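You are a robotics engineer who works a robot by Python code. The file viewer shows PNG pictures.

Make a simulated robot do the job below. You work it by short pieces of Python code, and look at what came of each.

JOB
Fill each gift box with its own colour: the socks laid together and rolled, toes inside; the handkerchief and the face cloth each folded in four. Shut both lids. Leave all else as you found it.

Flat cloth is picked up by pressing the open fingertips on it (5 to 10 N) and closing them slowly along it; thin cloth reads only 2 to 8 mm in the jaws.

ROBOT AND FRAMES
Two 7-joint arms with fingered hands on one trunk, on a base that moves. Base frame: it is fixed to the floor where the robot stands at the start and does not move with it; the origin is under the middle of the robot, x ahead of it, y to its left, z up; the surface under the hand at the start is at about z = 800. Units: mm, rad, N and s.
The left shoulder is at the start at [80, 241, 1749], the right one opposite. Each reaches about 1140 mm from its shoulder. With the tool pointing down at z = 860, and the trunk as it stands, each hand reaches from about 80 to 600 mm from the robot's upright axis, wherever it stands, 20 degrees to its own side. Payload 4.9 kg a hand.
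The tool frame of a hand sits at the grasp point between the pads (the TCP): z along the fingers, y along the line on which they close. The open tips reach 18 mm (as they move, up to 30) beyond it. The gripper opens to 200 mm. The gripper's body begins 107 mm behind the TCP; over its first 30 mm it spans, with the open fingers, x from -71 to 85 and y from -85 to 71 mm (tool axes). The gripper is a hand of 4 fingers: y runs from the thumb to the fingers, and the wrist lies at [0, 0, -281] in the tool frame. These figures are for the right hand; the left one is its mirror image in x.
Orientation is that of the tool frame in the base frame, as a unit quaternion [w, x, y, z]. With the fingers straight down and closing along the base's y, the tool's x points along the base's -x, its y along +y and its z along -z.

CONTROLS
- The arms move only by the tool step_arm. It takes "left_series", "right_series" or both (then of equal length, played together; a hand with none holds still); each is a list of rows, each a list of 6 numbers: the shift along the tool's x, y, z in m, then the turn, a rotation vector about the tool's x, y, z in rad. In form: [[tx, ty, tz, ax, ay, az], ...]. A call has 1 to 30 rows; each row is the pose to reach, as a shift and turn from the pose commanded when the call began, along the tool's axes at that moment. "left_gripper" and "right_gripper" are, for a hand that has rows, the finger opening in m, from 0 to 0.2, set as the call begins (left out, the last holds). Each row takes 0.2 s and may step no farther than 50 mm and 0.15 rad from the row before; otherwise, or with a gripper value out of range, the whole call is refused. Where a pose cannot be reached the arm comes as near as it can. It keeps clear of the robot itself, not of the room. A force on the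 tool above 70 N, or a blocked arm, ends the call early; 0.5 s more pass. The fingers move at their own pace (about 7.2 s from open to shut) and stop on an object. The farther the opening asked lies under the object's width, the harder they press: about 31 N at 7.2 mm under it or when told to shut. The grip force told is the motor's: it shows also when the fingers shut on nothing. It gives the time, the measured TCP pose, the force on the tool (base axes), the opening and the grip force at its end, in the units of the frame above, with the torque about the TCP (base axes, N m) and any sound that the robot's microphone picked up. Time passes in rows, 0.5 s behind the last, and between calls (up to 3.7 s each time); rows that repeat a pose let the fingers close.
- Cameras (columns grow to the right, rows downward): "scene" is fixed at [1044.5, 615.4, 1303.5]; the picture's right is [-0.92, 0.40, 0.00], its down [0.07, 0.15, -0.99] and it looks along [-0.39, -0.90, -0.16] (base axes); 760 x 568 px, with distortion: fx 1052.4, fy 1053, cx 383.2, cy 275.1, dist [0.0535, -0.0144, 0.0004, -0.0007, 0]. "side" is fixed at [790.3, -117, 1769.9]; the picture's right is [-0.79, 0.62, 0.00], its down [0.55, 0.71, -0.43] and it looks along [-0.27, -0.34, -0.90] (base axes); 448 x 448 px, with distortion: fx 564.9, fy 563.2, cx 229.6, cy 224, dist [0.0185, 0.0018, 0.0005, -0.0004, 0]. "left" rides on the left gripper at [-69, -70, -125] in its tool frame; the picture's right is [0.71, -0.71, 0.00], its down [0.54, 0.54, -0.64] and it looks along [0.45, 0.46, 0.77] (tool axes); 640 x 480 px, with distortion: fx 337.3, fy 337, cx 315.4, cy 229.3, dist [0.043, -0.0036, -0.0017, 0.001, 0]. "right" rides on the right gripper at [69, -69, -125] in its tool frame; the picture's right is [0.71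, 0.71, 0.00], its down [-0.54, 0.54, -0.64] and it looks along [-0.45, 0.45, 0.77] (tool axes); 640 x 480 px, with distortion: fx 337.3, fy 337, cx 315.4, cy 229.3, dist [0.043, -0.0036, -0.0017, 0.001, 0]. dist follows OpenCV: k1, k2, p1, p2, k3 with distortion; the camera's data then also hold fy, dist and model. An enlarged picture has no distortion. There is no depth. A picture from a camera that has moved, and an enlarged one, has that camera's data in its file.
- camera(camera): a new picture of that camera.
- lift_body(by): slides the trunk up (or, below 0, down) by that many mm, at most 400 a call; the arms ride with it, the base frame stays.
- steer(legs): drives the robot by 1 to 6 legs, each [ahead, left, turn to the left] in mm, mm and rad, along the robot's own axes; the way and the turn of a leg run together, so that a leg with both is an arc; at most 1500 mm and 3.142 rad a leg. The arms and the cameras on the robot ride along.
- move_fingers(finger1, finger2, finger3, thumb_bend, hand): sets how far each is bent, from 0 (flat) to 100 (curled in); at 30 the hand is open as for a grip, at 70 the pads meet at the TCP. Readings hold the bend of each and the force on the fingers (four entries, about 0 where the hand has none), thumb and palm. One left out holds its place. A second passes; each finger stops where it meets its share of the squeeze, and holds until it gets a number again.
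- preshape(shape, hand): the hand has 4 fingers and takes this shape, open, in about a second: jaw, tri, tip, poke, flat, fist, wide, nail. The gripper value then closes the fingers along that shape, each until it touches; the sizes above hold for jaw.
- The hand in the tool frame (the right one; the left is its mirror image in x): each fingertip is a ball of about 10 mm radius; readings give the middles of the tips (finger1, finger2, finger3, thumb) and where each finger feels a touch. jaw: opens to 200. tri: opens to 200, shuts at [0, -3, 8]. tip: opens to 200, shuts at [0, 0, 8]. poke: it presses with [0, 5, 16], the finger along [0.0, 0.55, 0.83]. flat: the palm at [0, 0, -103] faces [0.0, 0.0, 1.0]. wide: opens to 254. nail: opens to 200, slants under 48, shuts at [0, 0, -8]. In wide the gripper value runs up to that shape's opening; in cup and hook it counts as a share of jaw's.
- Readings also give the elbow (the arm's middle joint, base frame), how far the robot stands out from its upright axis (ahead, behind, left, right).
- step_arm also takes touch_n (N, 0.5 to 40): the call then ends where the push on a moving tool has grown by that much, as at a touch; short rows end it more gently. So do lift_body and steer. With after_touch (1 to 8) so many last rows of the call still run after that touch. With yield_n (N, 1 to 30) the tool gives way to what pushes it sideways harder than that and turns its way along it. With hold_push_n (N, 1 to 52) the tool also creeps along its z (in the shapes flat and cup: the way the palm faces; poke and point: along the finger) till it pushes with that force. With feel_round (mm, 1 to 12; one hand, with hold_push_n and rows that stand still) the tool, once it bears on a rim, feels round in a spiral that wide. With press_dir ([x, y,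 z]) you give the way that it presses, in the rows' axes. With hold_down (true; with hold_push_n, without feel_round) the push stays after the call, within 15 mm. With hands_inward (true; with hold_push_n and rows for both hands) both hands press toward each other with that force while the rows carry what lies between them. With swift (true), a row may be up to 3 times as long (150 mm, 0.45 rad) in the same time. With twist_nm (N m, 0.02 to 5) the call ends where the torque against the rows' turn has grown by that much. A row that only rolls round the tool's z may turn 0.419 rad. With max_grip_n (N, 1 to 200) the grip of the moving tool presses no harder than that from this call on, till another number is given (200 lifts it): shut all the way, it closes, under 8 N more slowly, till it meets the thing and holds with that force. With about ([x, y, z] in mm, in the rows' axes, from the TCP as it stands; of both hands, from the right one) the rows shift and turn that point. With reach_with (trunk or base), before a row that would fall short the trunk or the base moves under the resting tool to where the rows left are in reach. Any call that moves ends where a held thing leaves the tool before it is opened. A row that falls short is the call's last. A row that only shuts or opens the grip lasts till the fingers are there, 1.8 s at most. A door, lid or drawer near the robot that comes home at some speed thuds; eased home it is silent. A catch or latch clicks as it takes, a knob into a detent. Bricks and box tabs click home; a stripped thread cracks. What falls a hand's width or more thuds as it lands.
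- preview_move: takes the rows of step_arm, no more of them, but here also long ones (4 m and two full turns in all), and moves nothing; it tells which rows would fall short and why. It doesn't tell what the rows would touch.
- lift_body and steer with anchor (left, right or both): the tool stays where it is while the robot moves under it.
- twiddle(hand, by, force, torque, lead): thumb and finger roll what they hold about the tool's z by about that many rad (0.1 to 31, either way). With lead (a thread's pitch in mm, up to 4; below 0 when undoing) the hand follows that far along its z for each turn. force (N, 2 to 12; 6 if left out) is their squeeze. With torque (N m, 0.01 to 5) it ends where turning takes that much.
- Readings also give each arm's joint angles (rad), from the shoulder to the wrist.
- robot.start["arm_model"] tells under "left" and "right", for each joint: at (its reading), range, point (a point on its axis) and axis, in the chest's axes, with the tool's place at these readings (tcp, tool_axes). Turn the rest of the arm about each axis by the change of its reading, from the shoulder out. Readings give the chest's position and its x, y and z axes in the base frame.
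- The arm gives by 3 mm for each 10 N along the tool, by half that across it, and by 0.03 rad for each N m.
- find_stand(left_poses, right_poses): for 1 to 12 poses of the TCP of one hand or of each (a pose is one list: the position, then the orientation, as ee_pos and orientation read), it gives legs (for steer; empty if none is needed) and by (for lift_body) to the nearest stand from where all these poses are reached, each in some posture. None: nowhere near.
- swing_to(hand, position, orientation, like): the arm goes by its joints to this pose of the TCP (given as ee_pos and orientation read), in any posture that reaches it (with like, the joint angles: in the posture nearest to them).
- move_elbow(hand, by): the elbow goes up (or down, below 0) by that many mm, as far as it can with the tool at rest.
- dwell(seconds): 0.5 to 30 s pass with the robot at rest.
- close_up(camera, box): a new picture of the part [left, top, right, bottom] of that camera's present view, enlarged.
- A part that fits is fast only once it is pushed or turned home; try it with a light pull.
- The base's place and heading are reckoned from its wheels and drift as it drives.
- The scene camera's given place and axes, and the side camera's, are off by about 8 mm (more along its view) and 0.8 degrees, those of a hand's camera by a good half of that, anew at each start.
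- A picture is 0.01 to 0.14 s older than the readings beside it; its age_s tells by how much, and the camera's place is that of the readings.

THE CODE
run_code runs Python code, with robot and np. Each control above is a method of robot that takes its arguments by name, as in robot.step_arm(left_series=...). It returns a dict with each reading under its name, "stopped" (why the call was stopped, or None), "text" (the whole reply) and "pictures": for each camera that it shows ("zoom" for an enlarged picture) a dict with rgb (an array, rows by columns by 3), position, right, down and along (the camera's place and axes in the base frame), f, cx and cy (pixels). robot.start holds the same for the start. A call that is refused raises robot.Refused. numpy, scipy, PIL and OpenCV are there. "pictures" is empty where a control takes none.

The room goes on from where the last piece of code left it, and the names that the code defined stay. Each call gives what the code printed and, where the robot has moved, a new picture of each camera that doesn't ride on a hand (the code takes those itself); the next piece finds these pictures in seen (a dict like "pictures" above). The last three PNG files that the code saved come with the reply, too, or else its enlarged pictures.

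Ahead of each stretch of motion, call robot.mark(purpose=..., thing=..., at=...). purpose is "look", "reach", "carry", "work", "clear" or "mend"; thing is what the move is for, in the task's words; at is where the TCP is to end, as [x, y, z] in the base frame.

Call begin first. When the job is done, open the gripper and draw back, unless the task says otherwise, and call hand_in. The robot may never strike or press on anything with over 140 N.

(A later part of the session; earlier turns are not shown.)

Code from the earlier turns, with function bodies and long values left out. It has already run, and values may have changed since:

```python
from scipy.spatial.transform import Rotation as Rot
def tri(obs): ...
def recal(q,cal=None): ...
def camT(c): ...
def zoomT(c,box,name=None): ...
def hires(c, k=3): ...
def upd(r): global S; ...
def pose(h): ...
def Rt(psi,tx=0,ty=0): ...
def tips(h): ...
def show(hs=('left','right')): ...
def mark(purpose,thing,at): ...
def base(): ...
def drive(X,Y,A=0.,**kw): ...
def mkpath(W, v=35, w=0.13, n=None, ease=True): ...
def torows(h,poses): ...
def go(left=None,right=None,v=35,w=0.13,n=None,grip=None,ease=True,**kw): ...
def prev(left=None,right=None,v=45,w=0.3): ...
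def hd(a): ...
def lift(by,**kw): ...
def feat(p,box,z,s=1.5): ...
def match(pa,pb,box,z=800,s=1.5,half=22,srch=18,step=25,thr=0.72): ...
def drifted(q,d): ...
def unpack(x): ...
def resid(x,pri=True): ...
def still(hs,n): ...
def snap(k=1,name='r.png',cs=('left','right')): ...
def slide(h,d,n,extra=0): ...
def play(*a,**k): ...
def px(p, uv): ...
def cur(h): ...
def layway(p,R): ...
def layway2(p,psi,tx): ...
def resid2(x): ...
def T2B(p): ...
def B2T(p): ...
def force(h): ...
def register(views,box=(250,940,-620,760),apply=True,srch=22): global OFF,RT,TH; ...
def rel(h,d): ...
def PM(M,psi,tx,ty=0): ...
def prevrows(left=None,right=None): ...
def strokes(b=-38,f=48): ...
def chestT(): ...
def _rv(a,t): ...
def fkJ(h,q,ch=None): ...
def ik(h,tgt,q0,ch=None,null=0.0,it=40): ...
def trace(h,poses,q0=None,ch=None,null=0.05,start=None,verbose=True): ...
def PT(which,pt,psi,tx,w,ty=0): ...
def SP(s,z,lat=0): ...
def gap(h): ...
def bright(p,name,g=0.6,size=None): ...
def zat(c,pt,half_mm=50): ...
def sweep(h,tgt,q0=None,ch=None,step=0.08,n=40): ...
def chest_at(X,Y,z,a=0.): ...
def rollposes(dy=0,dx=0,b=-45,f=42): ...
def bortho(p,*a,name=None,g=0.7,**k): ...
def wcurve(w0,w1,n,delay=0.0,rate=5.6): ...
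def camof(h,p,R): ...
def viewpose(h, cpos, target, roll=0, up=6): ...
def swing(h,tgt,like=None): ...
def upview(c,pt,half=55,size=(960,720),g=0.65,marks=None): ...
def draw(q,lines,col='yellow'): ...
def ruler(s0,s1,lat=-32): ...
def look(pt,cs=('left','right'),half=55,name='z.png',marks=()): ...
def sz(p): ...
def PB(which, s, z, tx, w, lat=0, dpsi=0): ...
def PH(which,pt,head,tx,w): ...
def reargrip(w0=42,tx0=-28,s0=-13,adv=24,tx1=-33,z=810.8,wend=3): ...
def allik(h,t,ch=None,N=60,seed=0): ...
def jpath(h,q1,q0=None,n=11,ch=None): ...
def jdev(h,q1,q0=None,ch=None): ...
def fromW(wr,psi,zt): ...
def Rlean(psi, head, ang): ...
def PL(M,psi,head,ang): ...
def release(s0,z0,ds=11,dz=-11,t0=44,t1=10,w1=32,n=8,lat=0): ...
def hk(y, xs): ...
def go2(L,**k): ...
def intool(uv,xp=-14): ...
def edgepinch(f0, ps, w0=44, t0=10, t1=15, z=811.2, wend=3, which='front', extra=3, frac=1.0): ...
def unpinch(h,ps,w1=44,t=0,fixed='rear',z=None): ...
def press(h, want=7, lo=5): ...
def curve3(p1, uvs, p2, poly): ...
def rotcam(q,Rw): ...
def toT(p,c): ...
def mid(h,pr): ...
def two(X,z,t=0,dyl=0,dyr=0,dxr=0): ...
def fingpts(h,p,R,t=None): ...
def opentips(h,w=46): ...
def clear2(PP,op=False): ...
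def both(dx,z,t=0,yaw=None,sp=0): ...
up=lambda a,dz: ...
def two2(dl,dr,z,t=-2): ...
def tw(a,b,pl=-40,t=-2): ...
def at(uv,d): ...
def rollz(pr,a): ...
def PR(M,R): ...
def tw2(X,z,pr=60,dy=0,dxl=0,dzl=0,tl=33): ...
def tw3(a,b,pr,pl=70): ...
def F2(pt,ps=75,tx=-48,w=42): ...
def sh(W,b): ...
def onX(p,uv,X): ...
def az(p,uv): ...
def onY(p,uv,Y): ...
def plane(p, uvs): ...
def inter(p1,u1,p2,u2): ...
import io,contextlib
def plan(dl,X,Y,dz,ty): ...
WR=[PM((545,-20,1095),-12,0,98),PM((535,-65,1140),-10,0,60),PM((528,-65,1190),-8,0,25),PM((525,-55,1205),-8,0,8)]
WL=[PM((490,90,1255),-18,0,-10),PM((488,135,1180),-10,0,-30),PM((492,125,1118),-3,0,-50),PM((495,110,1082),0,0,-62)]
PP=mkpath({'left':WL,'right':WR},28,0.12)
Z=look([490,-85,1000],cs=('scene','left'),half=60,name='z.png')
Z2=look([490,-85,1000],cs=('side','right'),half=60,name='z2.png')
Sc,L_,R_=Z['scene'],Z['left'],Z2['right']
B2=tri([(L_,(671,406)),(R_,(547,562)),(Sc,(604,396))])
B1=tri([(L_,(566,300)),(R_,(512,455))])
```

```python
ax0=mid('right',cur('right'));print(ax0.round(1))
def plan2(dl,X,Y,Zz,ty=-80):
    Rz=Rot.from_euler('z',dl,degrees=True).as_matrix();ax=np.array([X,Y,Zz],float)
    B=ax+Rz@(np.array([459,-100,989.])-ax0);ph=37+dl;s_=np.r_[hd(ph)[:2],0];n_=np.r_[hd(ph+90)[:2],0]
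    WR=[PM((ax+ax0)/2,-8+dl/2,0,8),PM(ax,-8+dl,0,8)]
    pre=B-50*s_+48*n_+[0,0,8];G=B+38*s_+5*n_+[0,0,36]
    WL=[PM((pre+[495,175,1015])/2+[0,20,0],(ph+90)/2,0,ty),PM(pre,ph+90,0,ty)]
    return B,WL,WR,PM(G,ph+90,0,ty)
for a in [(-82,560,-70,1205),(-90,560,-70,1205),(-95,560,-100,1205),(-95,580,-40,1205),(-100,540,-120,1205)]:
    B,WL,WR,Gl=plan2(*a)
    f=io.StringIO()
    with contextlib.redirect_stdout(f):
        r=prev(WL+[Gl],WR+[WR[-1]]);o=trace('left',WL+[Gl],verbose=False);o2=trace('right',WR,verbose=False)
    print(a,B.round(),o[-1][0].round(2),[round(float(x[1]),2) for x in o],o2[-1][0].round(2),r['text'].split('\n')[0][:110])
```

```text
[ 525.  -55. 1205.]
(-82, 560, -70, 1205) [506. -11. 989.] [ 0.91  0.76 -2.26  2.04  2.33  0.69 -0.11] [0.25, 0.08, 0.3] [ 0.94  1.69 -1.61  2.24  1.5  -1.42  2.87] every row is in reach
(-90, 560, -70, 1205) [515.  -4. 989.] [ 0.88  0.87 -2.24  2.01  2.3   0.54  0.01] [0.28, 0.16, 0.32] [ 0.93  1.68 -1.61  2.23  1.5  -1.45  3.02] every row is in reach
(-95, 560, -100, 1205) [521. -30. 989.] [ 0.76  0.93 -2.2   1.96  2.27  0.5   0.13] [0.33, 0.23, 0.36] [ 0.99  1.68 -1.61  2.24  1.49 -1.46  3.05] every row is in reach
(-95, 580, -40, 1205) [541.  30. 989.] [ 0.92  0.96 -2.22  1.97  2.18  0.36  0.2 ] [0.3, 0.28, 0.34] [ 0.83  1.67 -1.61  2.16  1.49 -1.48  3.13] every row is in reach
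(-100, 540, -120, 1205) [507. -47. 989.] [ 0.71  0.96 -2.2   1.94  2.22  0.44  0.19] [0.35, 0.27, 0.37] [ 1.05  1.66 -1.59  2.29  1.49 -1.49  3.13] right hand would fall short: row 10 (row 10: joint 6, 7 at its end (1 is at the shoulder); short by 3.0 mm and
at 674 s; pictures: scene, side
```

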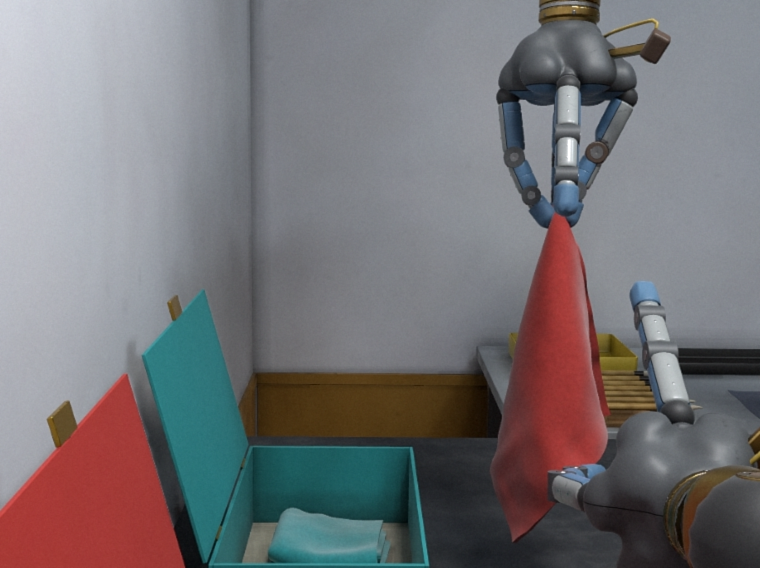

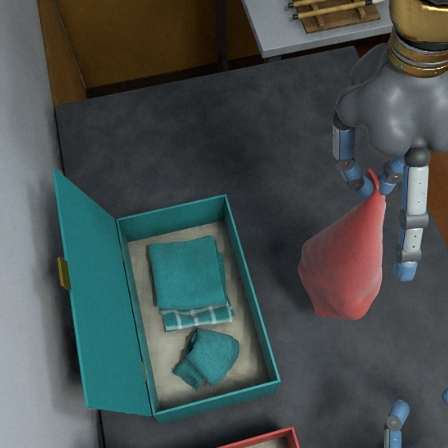

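```python
B,WL,WR,Gl=plan2(-85,562,-70,1205)
s_=np.r_[hd(-48)[:2],0];n_=np.r_[hd(42)[:2],0]
pre=B-55*s_+52*n_+[0,0,6]
WL=[PM((500,130,1003),17,0,-79),PM(pre,32,0,-80)]
r=prev(WL,WR);o=trace('left',WL)
PP=mkpath({'left':WL,'right':WR},25,0.11);print(len(PP['left']),min(clear2(PP)))
mark('reach','red face cloth',WL[-1][0])
r=play(PP)
show();print(gap('right'))
Z=look(B+[10,-10,15],cs=('scene','left'),half=70,name='z.png')
Z2=look(B+[10,-10,15],cs=('side','right'),half=70,name='z2.png')
```

```text
every row is in reach
left fingertips at the last pose, as now bent (base frame): [[497.0, -144.0, 1143.0], [529.0, -134.0, 995.0], [490.0, -94.0, 856.0], [464.0, -144.0, 995.0]]
right fingertips at the last pose, as now bent (base frame): [[588.0, -336.0, 1222.0], [480.0, -298.0, 1202.0], [383.0, -234.0, 1189.0], [489.0, -281.0, 1202.0]]
0 [ 1.57  0.78 -2.23  1.97  2.   -0.52  0.08] mg 0.30 j1 e 0.000 el [ 105.  661. 1144.]
1 [ 1.29  0.87 -2.39  2.03  1.91  0.16  0.25] mg 0.18 j3 e 0.000 el [ 188.  665. 1166.]
15 133
t 677.7 stopped None
left [509.7  75.2 996.8] psi 31.5 z [ 0.52 -0.84 -0.18] F [-2.1 -0.8  5.3] w 47.2 gf 0.0 ff [0.0, 0.0, 0.1, 0.0, 0.0, 0.0]
   tips [[-146.4, -0.6, -13.2], [-0.4, 33.3, 7.9], [145.6, 0.4, -13.0], [0.5, -33.3, 7.9]] q [1.262, 0.908, -2.395, 2.039, 1.848, 0.199, 0.342] el [ 200.  669. 1181.]
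right [ 560.8  -70.7 1212.3] psi -92.8 z [ 0.15 -0.01 -0.99] F [1.9 1.5 0.1] w 0.0 gf 13.9 ff [0.0, 0.1, 0.0, 0.0, 0.0, 0.0]
   tips [[115.2, -0.4, 7.2], [1.6, 13.9, 11.2], [-116.6, 0.2, 7.1], [-0.1, -4.2, 11.7]] q [0.913, 1.883, -1.723, 2.243, 1.578, -1.227, 2.948] el [ 363. -436. 1611.]
18.2
at 679 s; pictures: scene, side, z.png, z2.png
```

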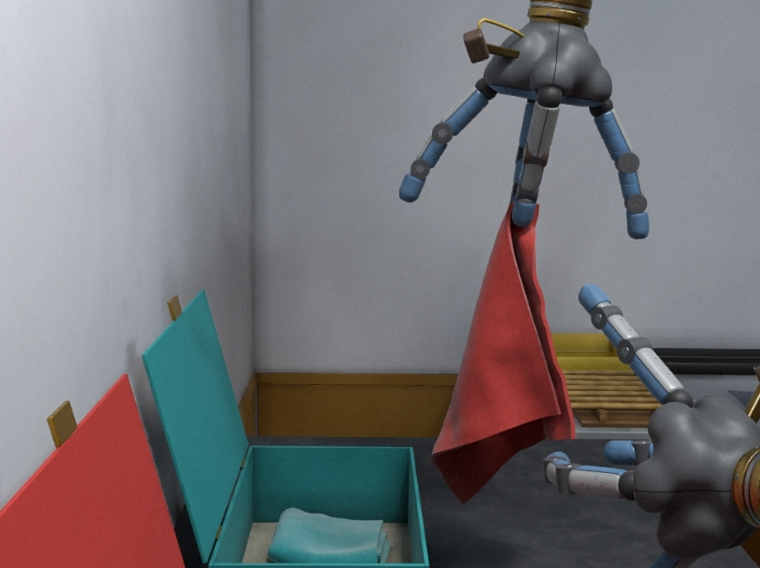

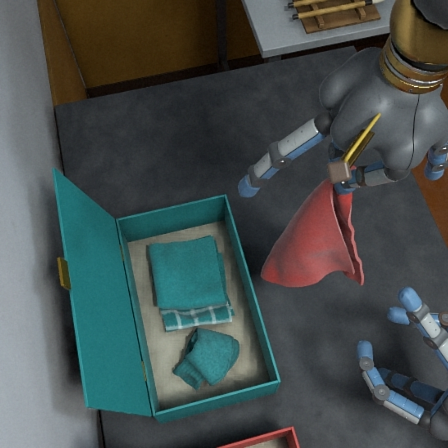

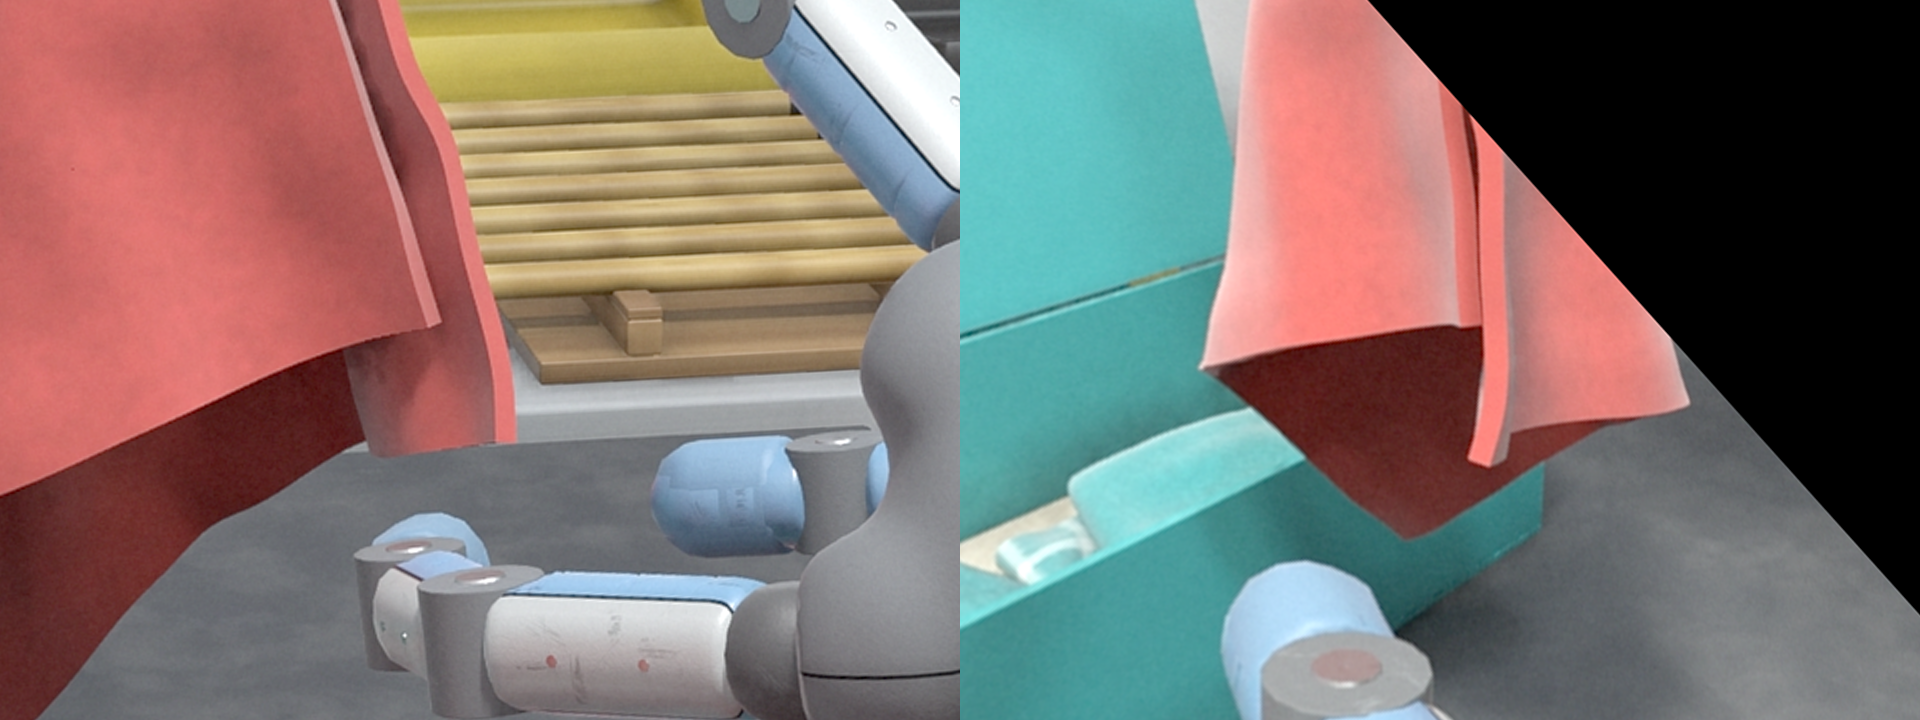

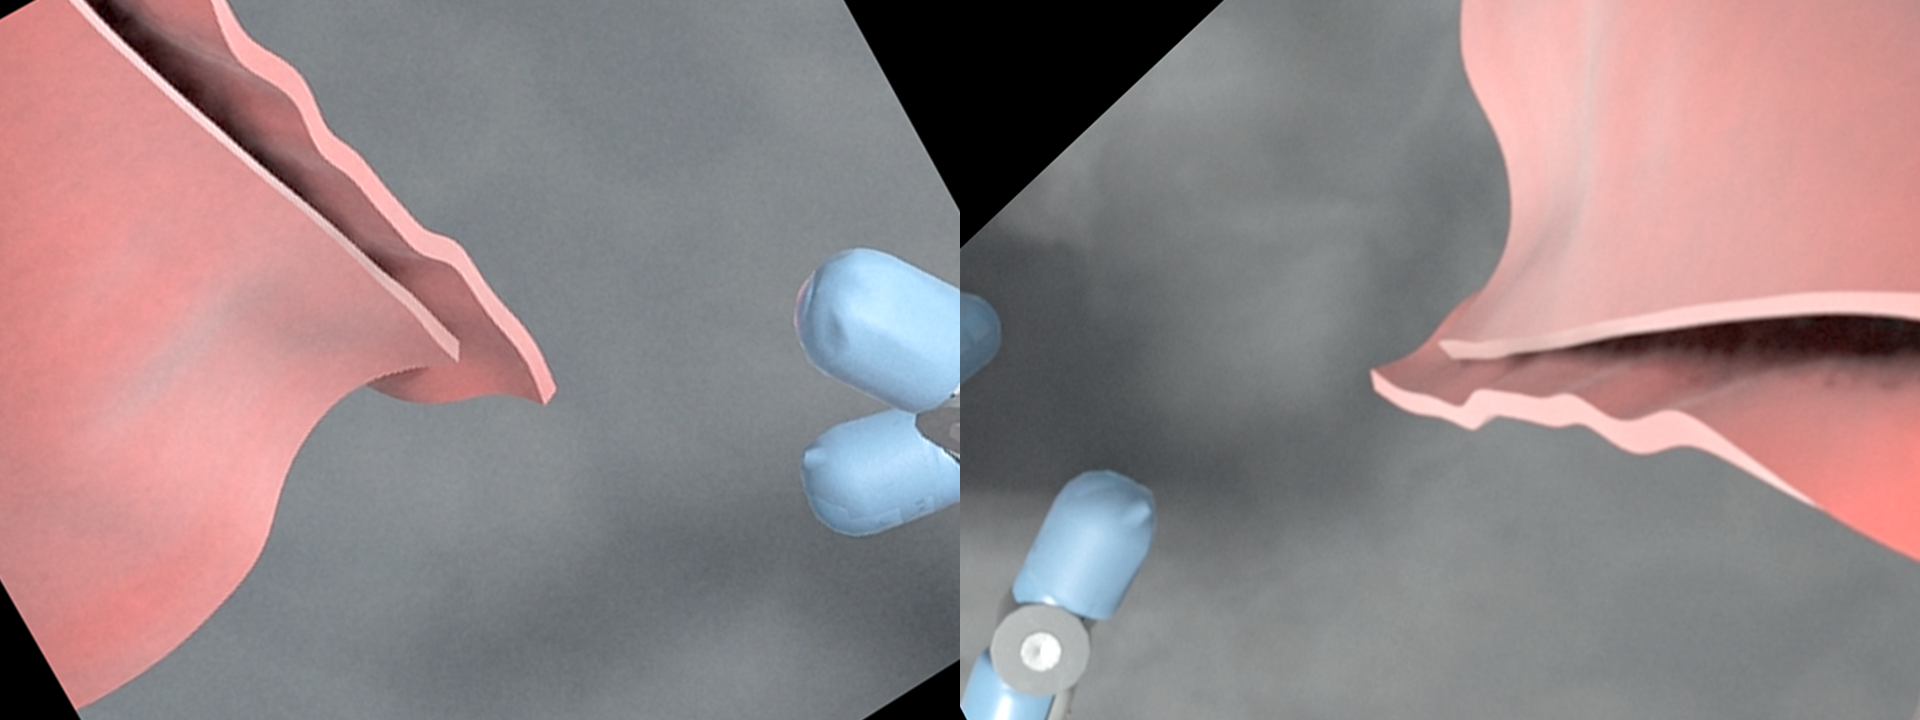

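```python
Z=look(B+[10,-10,15],cs=('scene','left'),half=70,name='z.png')
Z2=look(B+[10,-10,15],cs=('side','right'),half=70,name='z2.png')
```

```text
at 681 s; pictures: z.png, z2.png
```

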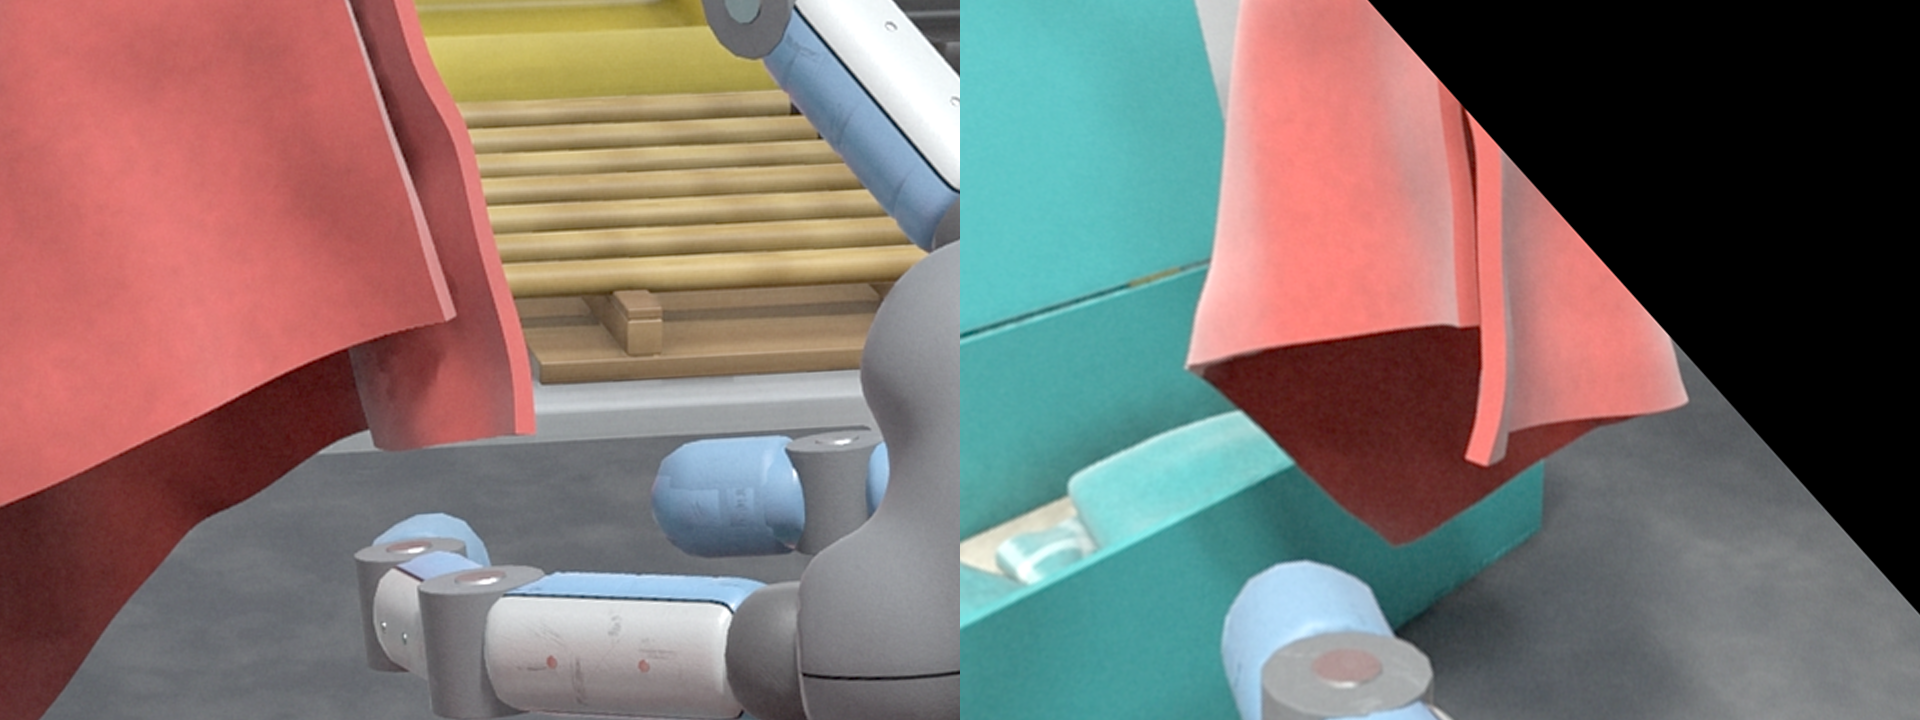

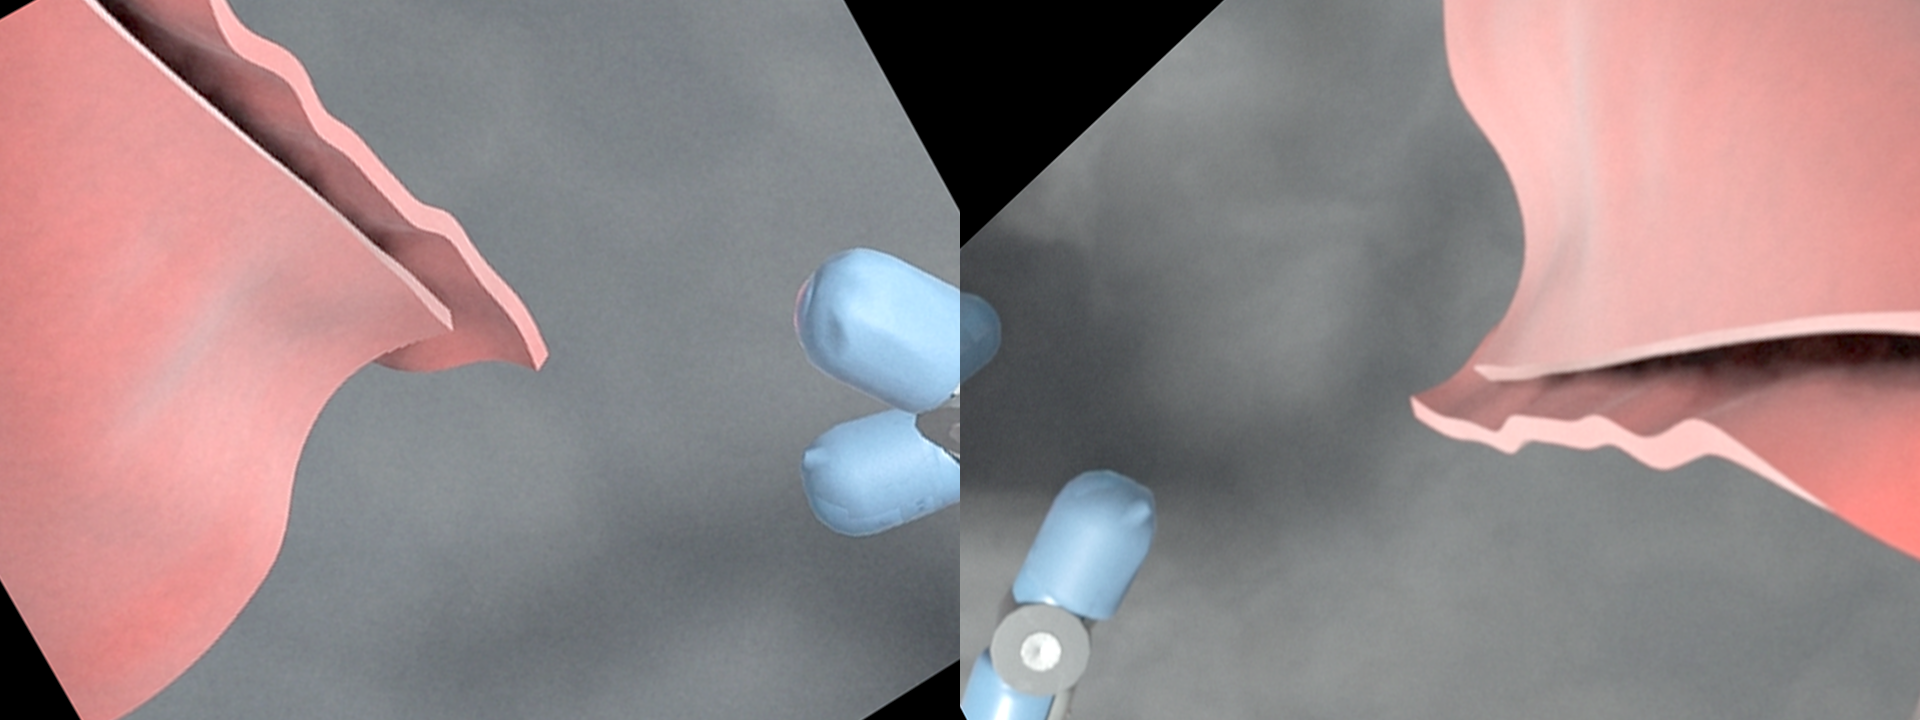

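```python
Sc,L_,Sd,R_=Z['scene'],Z['left'],Z2['side'],Z2['right']
B2=tri([(Sc,(526,433)),(L_,(518,461)),(Sd,(543,362)),(R_,(453,406))]);print('long',B2)
B1=tri([(Sc,(449,318)),(L_,(510,326)),(Sd,(452,321)),(R_,(523,373))]);print('short',B1)
print('short lower hem');E1=curve3(Sc,[(400,332),(350,349),(280,380),(200,418),(100,462)],Sd,[(452,328),(410,345),(372,362),(335,392),(305,440),(290,500),(278,560),(240,620),(170,680),(115,719)])
print('short upper hem');E2=curve3(Sc,[(430,255),(400,170),(375,80)],Sd,[(452,321),(425,290),(380,248),(300,180),(200,97),(90,0)])
print('long lower hem');E3=curve3(Sc,[(480,437),(440,443),(390,450),(372,440)],Sd,[(541,369),(500,361),(460,365),(420,371),(385,365),(360,350)])
print('long upper hem');E4=curve3(Sc,[(515,350),(495,270),(475,190)],Sd,[(543,362),(520,315),(480,270),(445,220),(410,200),(360,150),(320,115)])
print(tips('left').round())
```

```text
long (array([509.3, -13.9, 989.3]), array([3.8, 1.6, 1. , 1.8]))
short (array([ 522.2,  -26.6, 1009.7]), array([3.8, 1.4, 1.2, 1.8]))
short lower hem
(400, 332) (array([ 534.9,  -31.3, 1006.7]), array([0., 0.]))
(350, 349) (array([ 544.5,  -33.9, 1002.9]), array([0., 0.]))
(280, 380) (array([558.9, -30.3, 998.4]), array([0., 0.]))
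(200, 418) (array([576.3, -19.4, 994.9]), array([0., 0.]))
(100, 462) (array([596. , -18.7, 987.4]), array([0., 0.]))
short upper hem
(430, 255) (array([ 519.8,  -82. , 1007.9]), array([0., 0.]))
(400, 170) (array([ 526.1,  -81.3, 1026.4]), array([0., 0.]))
(375, 80) (array([ 533.3,  -68.7, 1048.5]), array([0., 0.]))
long lower hem
(480, 437) (array([519.8, -26.6, 985.7]), array([0., 0.]))
(440, 443) (array([526.3, -34.7, 982.3]), array([0., 0.]))
(390, 450) (array([531.7, -44.4, 979.1]), array([3.1, 3.1]))
(372, 440) (array([534.1, -43.7, 982. ]), array([4.5, 4.5]))
long upper hem
(515, 350) (array([ 515.8,   -7.6, 1009. ]), array([0.8, 0.8]))
(495, 270) (array([ 521.2,   -2.2, 1026.6]), array([0.4, 0.4]))
(475, 190) (array([ 526.3,    2.5, 1043.7]), array([0., 0.]))
[[ 516.   64. 1143.]
 [ 542.   86.  996.]
 [ 490.  109.  856.]
 [ 485.   51.  995.]]
at 681 s; pictures: none, as the robot has not moved
```

```python
def TH_(pt,ps,w=30,ty=-80): return PT('rear',pt,ps,0,w,ty)
W=[TH_((514,10,993),38),TH_((524,-17,991),42),TH_((512,-43,991),47)]
W2=[TH_((518,-49,1006),51),TH_((524.6,-52.7,1023),52)]
r=prev(W+W2);o=trace('left',W+W2)
PP=mkpath({'left':W},12,0.06);PP['right']=[cur('right')]*len(PP['left']);print(len(PP['left']),min(clear2(PP)))
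if 'every row' in r['text']:
    mark('reach','red face cloth',W2[-1][0])
    r=play({'left':PP['left']},{'left':30})
    show(['left']);print(tips('left').round())
    Z=look((525,-35,1005),cs=('scene','left'),half=60,name='z.png')
    Z2=look((525,-35,1005),cs=('side','right'),half=60,name='z2.png')
```

```text
every row is in reach
left fingertips at the last pose, as now bent (base frame): [[483.0, -246.0, 1170.0], [510.0, -226.0, 1023.0], [460.0, -202.0, 884.0], [452.0, -258.0, 1023.0]]
0 [ 1.07  0.87 -2.36  2.    2.1   0.45  0.15] mg 0.21 j3 e 0.000 el [ 254.  631. 1167.]
1 [ 0.99  0.81 -2.32  1.98  2.18  0.55  0.06] mg 0.24 j3 e 0.000 el [ 263.  601. 1149.]
2 [ 0.94  0.73 -2.33  1.98  2.21  0.71 -0.02] mg 0.24 j3 e 0.000 el [ 259.  570. 1127.]
3 [ 0.9   0.71 -2.3   2.01  2.25  0.82 -0.07] mg 0.26 j3 e 0.000 el [ 264.  556. 1121.]
4 [ 0.86  0.72 -2.26  2.03  2.3   0.86 -0.1 ] mg 0.30 j3 e 0.000 el [ 274.  551. 1125.]
11 79
t 684.0 stopped None
left [523.8 -18.5 992.3] psi 45.6 z [ 0.72 -0.67 -0.18] F [-1.9 -2.1  3.5] w 30.6 gf 0.0 ff [0.1, 0.1, 0.0, 0.0, 0.0, 0.0]
   tips [[-146.4, -0.6, -13.2], [0.3, 24.8, 8.1], [145.1, 0.1, -13.6], [0.8, -25.6, 8.3]] q [0.946, 0.75, -2.342, 1.998, 2.208, 0.721, -0.01] el [ 261.  572. 1133.]
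[[ 533.  -29. 1139.]
 [ 547.   -6.  991.]
 [ 495.    9.  852.]
 [ 512.  -43.  990.]]
at 685 s; pictures: scene, side, z.png, z2.png
```

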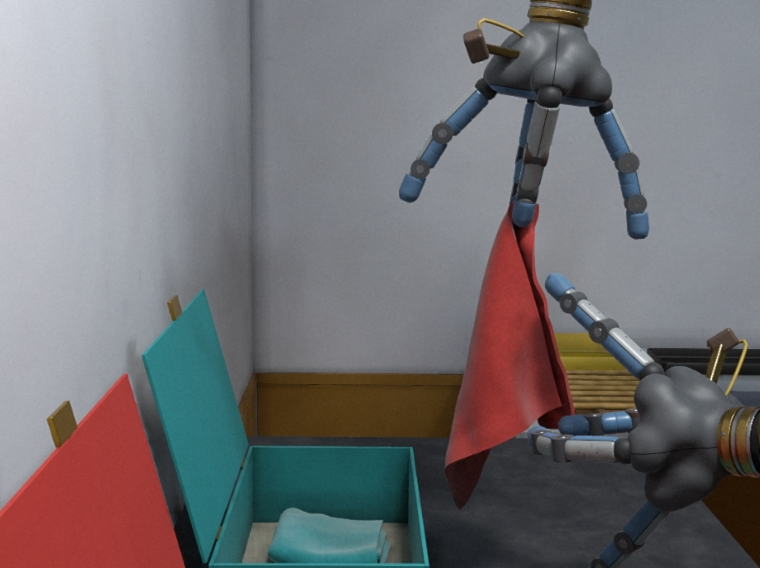

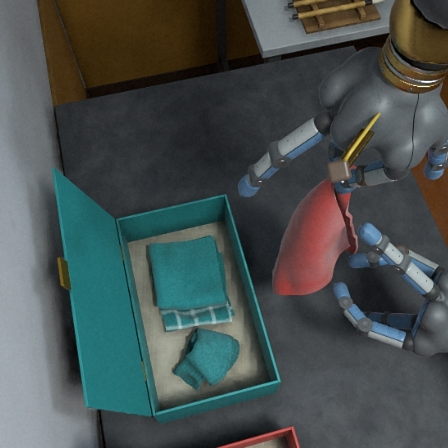

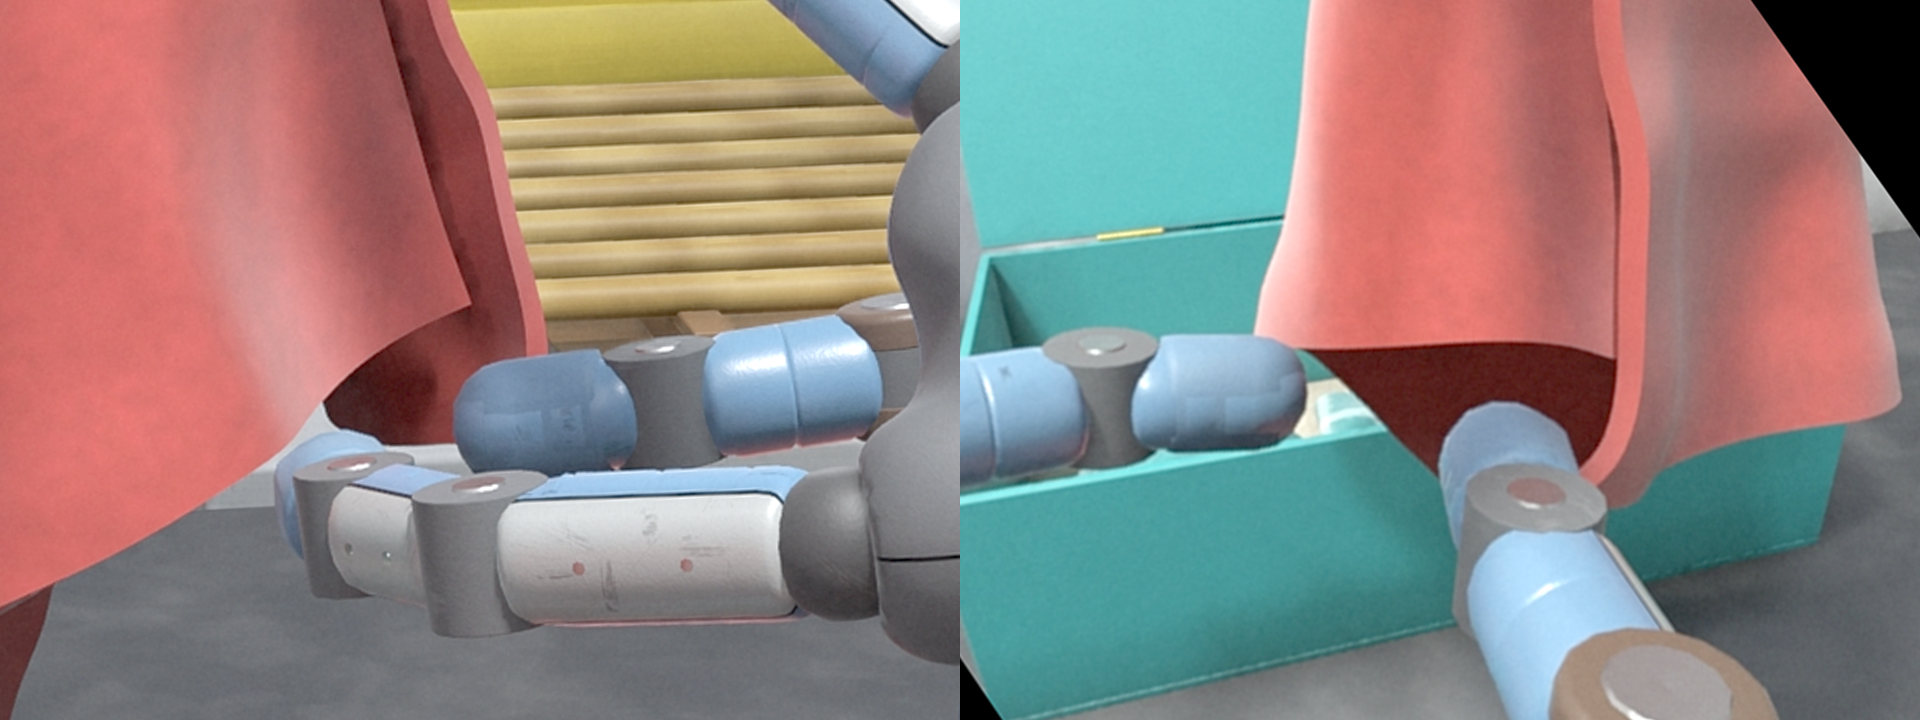

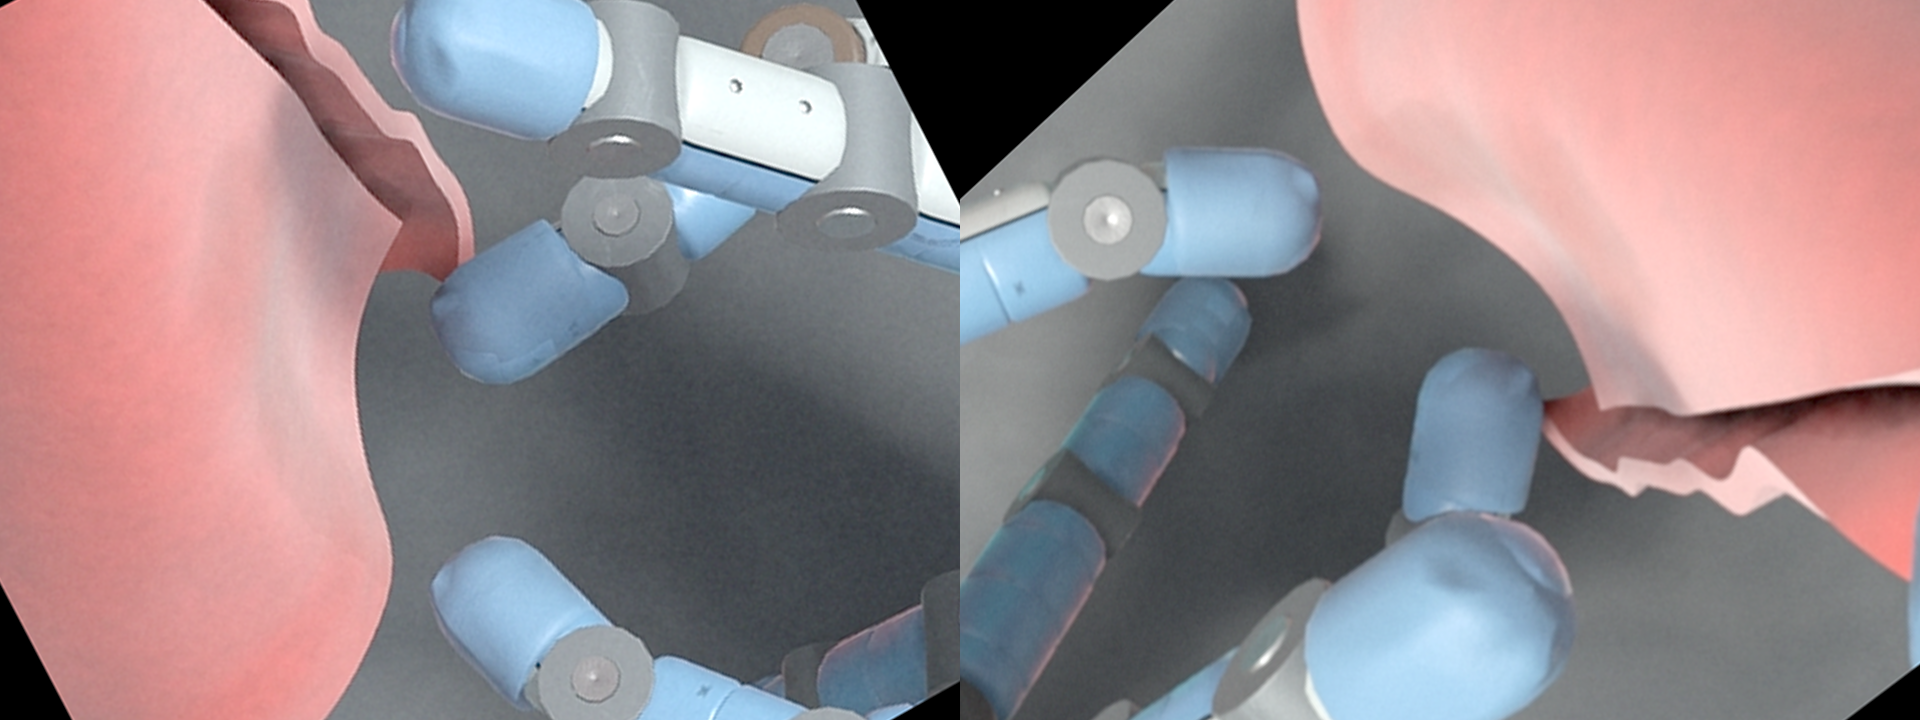

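```python
Z=look((525,-50,1005),cs=('scene','left'),half=60,name='z.png')
Z2=look((525,-50,1005),cs=('side','right'),half=60,name='z2.png')
```

```text
at 685 s; pictures: z.png, z2.png
```

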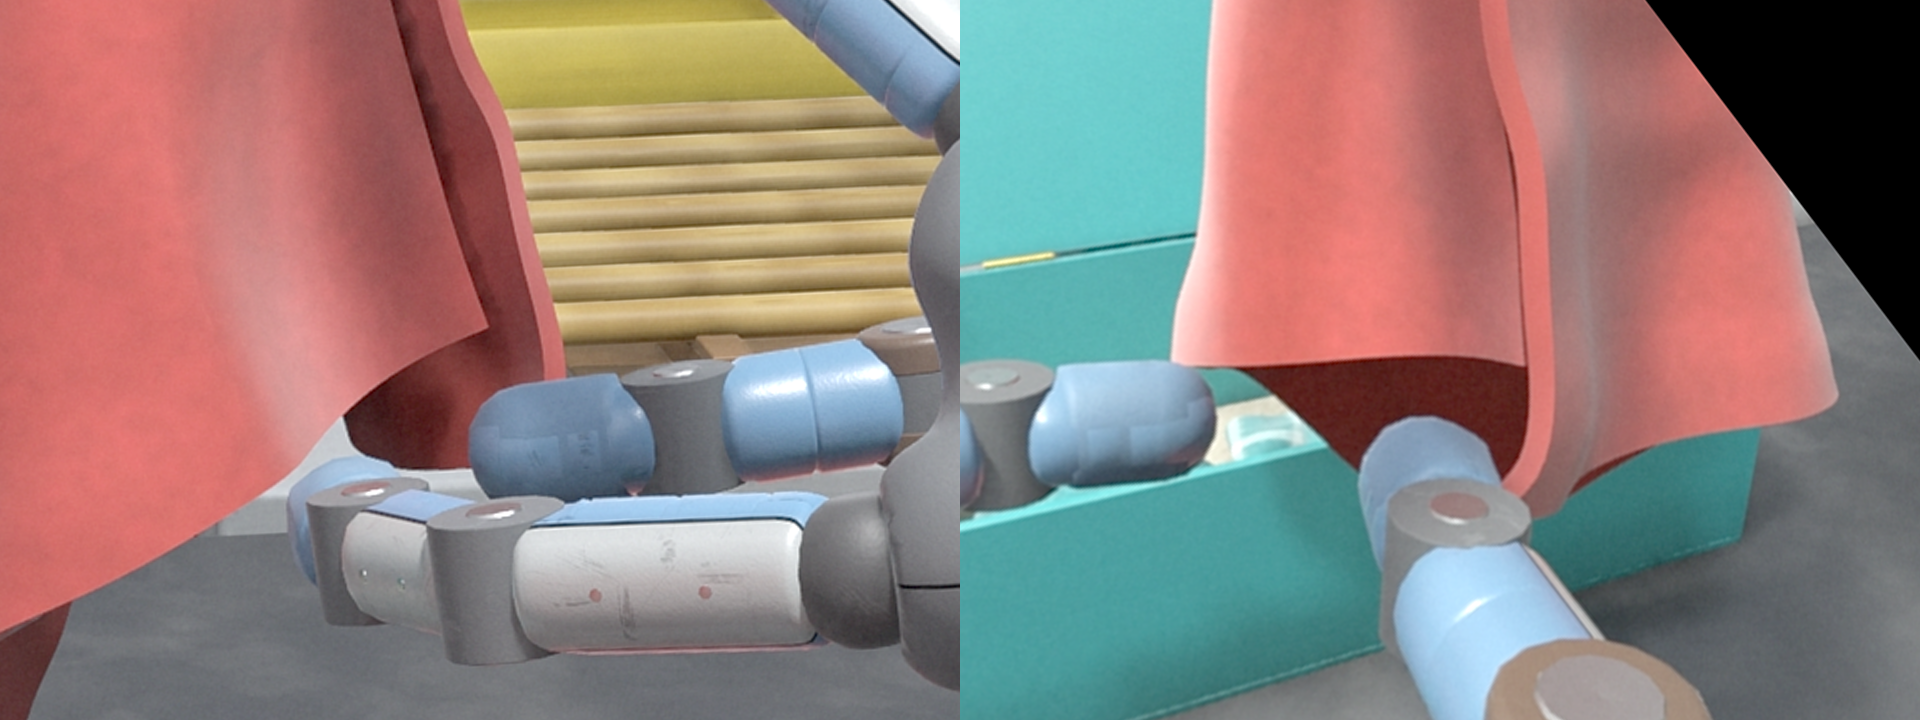

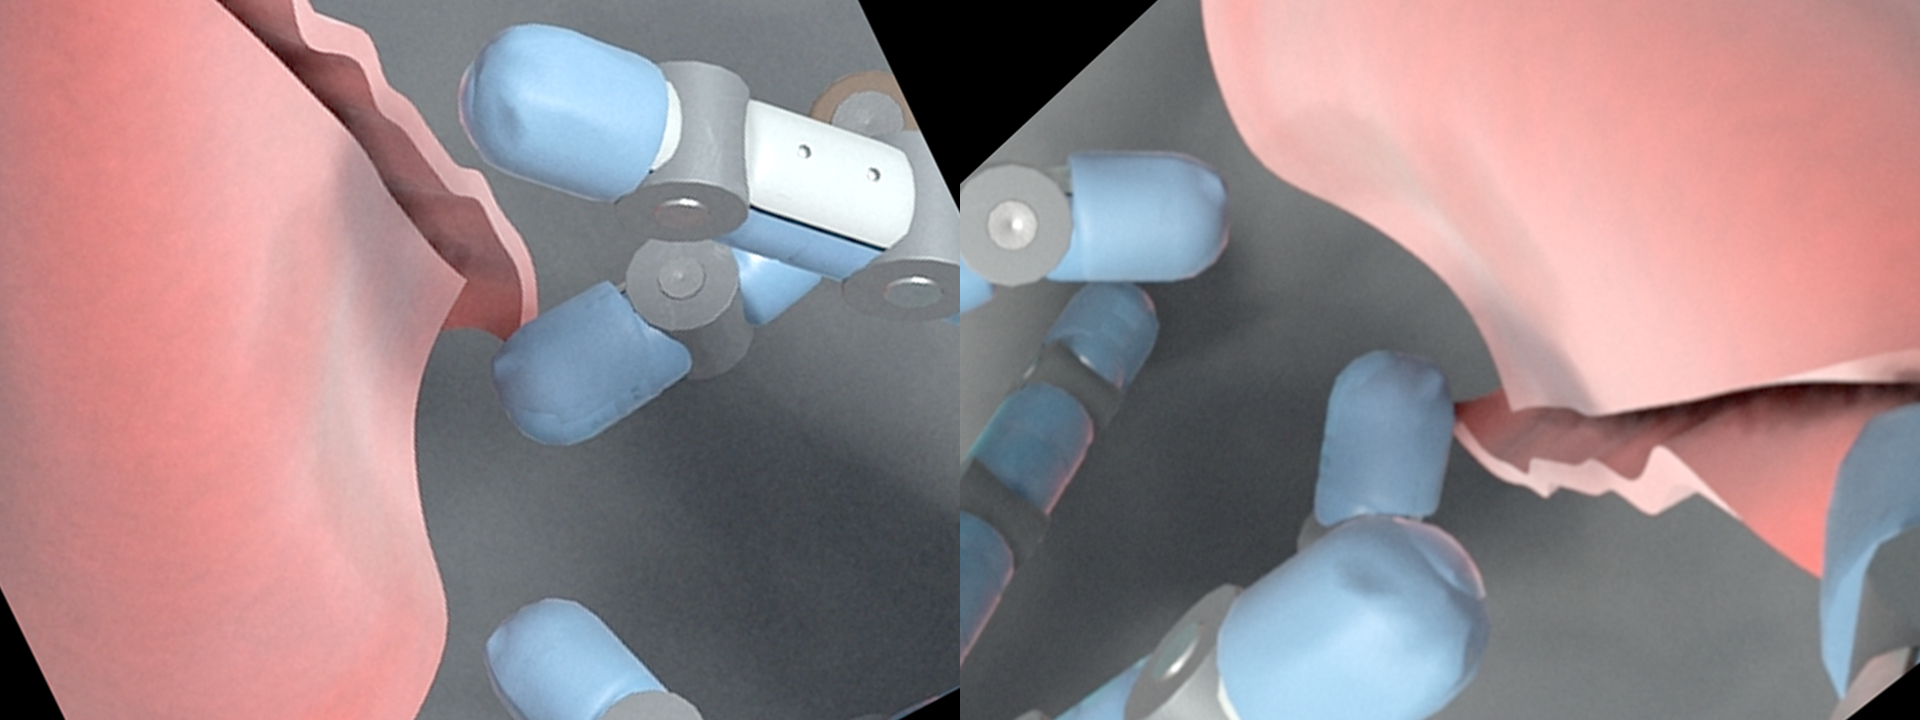

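```python
Sc,L_,Sd,R_=Z['scene'],Z['left'],Z2['side'],Z2['right']
B1=tri([(Sc,(488,328)),(L_,(566,366)),(Sd,(466,281)),(R_,(552,410))]);print('short',B1)
print('short lower hem');E1=curve3(L_,[(500,360),(440,357),(380,362),(300,367),(220,363)],Sd,[(466,281),(440,330),(422,380),(414,440),(420,500),(440,580),(447,630),(430,690),(413,719)])
E1=curve3(Sc,[(430,353),(380,383),(340,420),(290,480),(200,545)],Sd,[(466,281),(440,330),(422,380),(414,440),(420,500),(440,580),(447,630),(430,690),(413,719)])
print('long upper hem');E4=curve3(L_,[(575,450),(580,350),(576,250),(570,130)],Sd,[(528,330),(530,290),(515,240),(490,190),(450,165),(420,130),(380,90),(350,40)])
print('long lower hem');E4=curve3(Sc,[(460,468),(400,466),(360,447)],Sd,[(515,340),(490,332),(465,327),(440,330),(400,335),(350,330)])
print(tips('left').round())
```

```text
short (array([ 518.1,  -62.3, 1006.3]), array([3.3, 1.2, 0.8, 1.8]))
short lower hem
(500, 360) (array([ 531.5,  -56.4, 1000.2]), array([0., 0.]))
(440, 357) (array([541. , -48.5, 997.5]), array([0., 0.]))
(380, 362) (array([547.6, -39. , 995. ]), array([0., 0.]))
(300, 367) (array([555.3, -25.4, 992.7]), array([0., 0.]))
(220, 363) (array([571.4, -13.5, 988.1]), array([1.1, 1.1]))
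(430, 353) (array([ 532.6,  -54.9, 1005.2]), array([0., 0.]))
(380, 383) (array([ 542.3,  -47.1, 1002.7]), array([0., 0.]))
(340, 420) (array([ 551.2,  -33.7, 1000.7]), array([0., 0.]))
(290, 480) (array([561.8, -18.4, 995.6]), array([0., 0.]))
(200, 545) (array([574.3, -14.9, 987.1]), array([2.8, 2.8]))
long upper hem
(575, 450) (array([506.3, -58.8, 996.6]), array([0., 0.]))
(580, 350) (array([ 508.4,  -59.8, 1013.4]), array([0., 0.]))
(576, 250) (array([ 511.8,  -60. , 1028.5]), array([0., 0.]))
(570, 130) (array([ 517.2,  -60.9, 1044.9]), array([0., 0.]))
long lower hem
(460, 468) (array([524.4, -72.5, 979.5]), array([0., 0.]))
(400, 466) (array([531.8, -78.5, 979. ]), array([2.1, 2.1]))
(360, 447) (array([536.2, -76.4, 984.1]), array([5., 5.]))
[[ 533.  -29. 1139.]
 [ 547.   -6.  991.]
 [ 495.    9.  852.]
 [ 512.  -43.  990.]]
at 685 s; pictures: none, as the robot has not moved
```

```python
W=[PM((503,-12,991),45,0,-78),PM((489,8,995),40,0,-76)]
r=prev(W)
mark('mend','red face cloth',W[-1][0])
r=go(W,v=12,w=0.06)
show(['left']);print(tips('left').round())
```

```text
every row is in reach
left fingertips at the last pose, as now bent (base frame): [[455.0, -199.0, 1142.0], [475.0, -177.0, 995.0], [435.0, -130.0, 858.0], [427.0, -191.0, 995.0]]
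t 687.0 stopped None
left [484.4  15.7 997.3] psi 39.0 z [ 0.62 -0.74 -0.25] F [-3.4 -3.7  3. ] w 30.6 gf 0.0 ff [0.1, 0.0, 0.0, 0.0, 0.0, 0.1]
   tips [[-146.4, -0.6, -13.2], [0.3, 24.8, 8.1], [145.1, 0.1, -13.6], [0.8, -25.6, 8.3]] q [0.988, 0.909, -2.431, 2.121, 2.285, 0.668, -0.014] el [ 278.  623. 1180.]
[[ 499.   -3. 1142.]
 [ 508.   26.  995.]
 [ 453.   54.  860.]
 [ 470.   -7.  994.]]
at 687 s; pictures: scene, side
```

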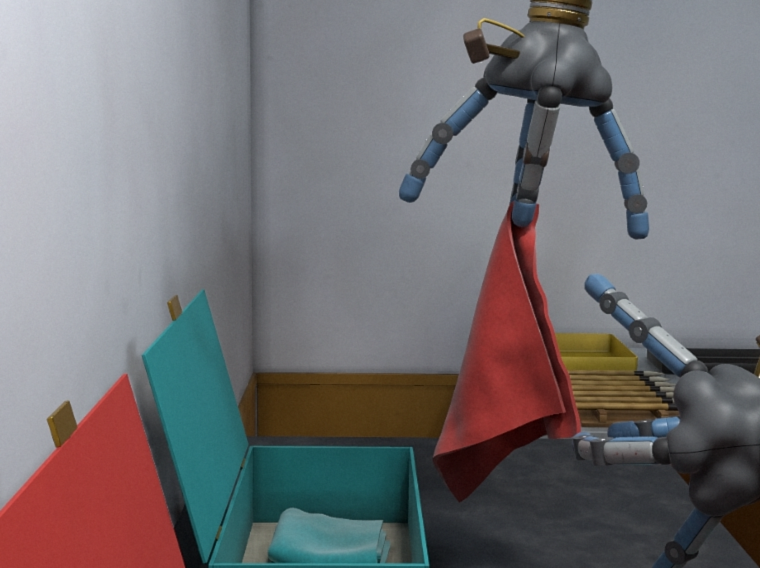

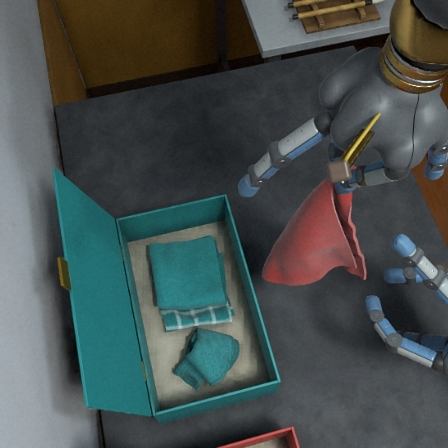

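```python
Z=look((520,-25,1000),cs=('scene','left'),half=55,name='z.png')
Z2=look((520,-25,1000),cs=('side','right'),half=55,name='z2.png')
```

```text
at 690 s; pictures: z.png, z2.png
```

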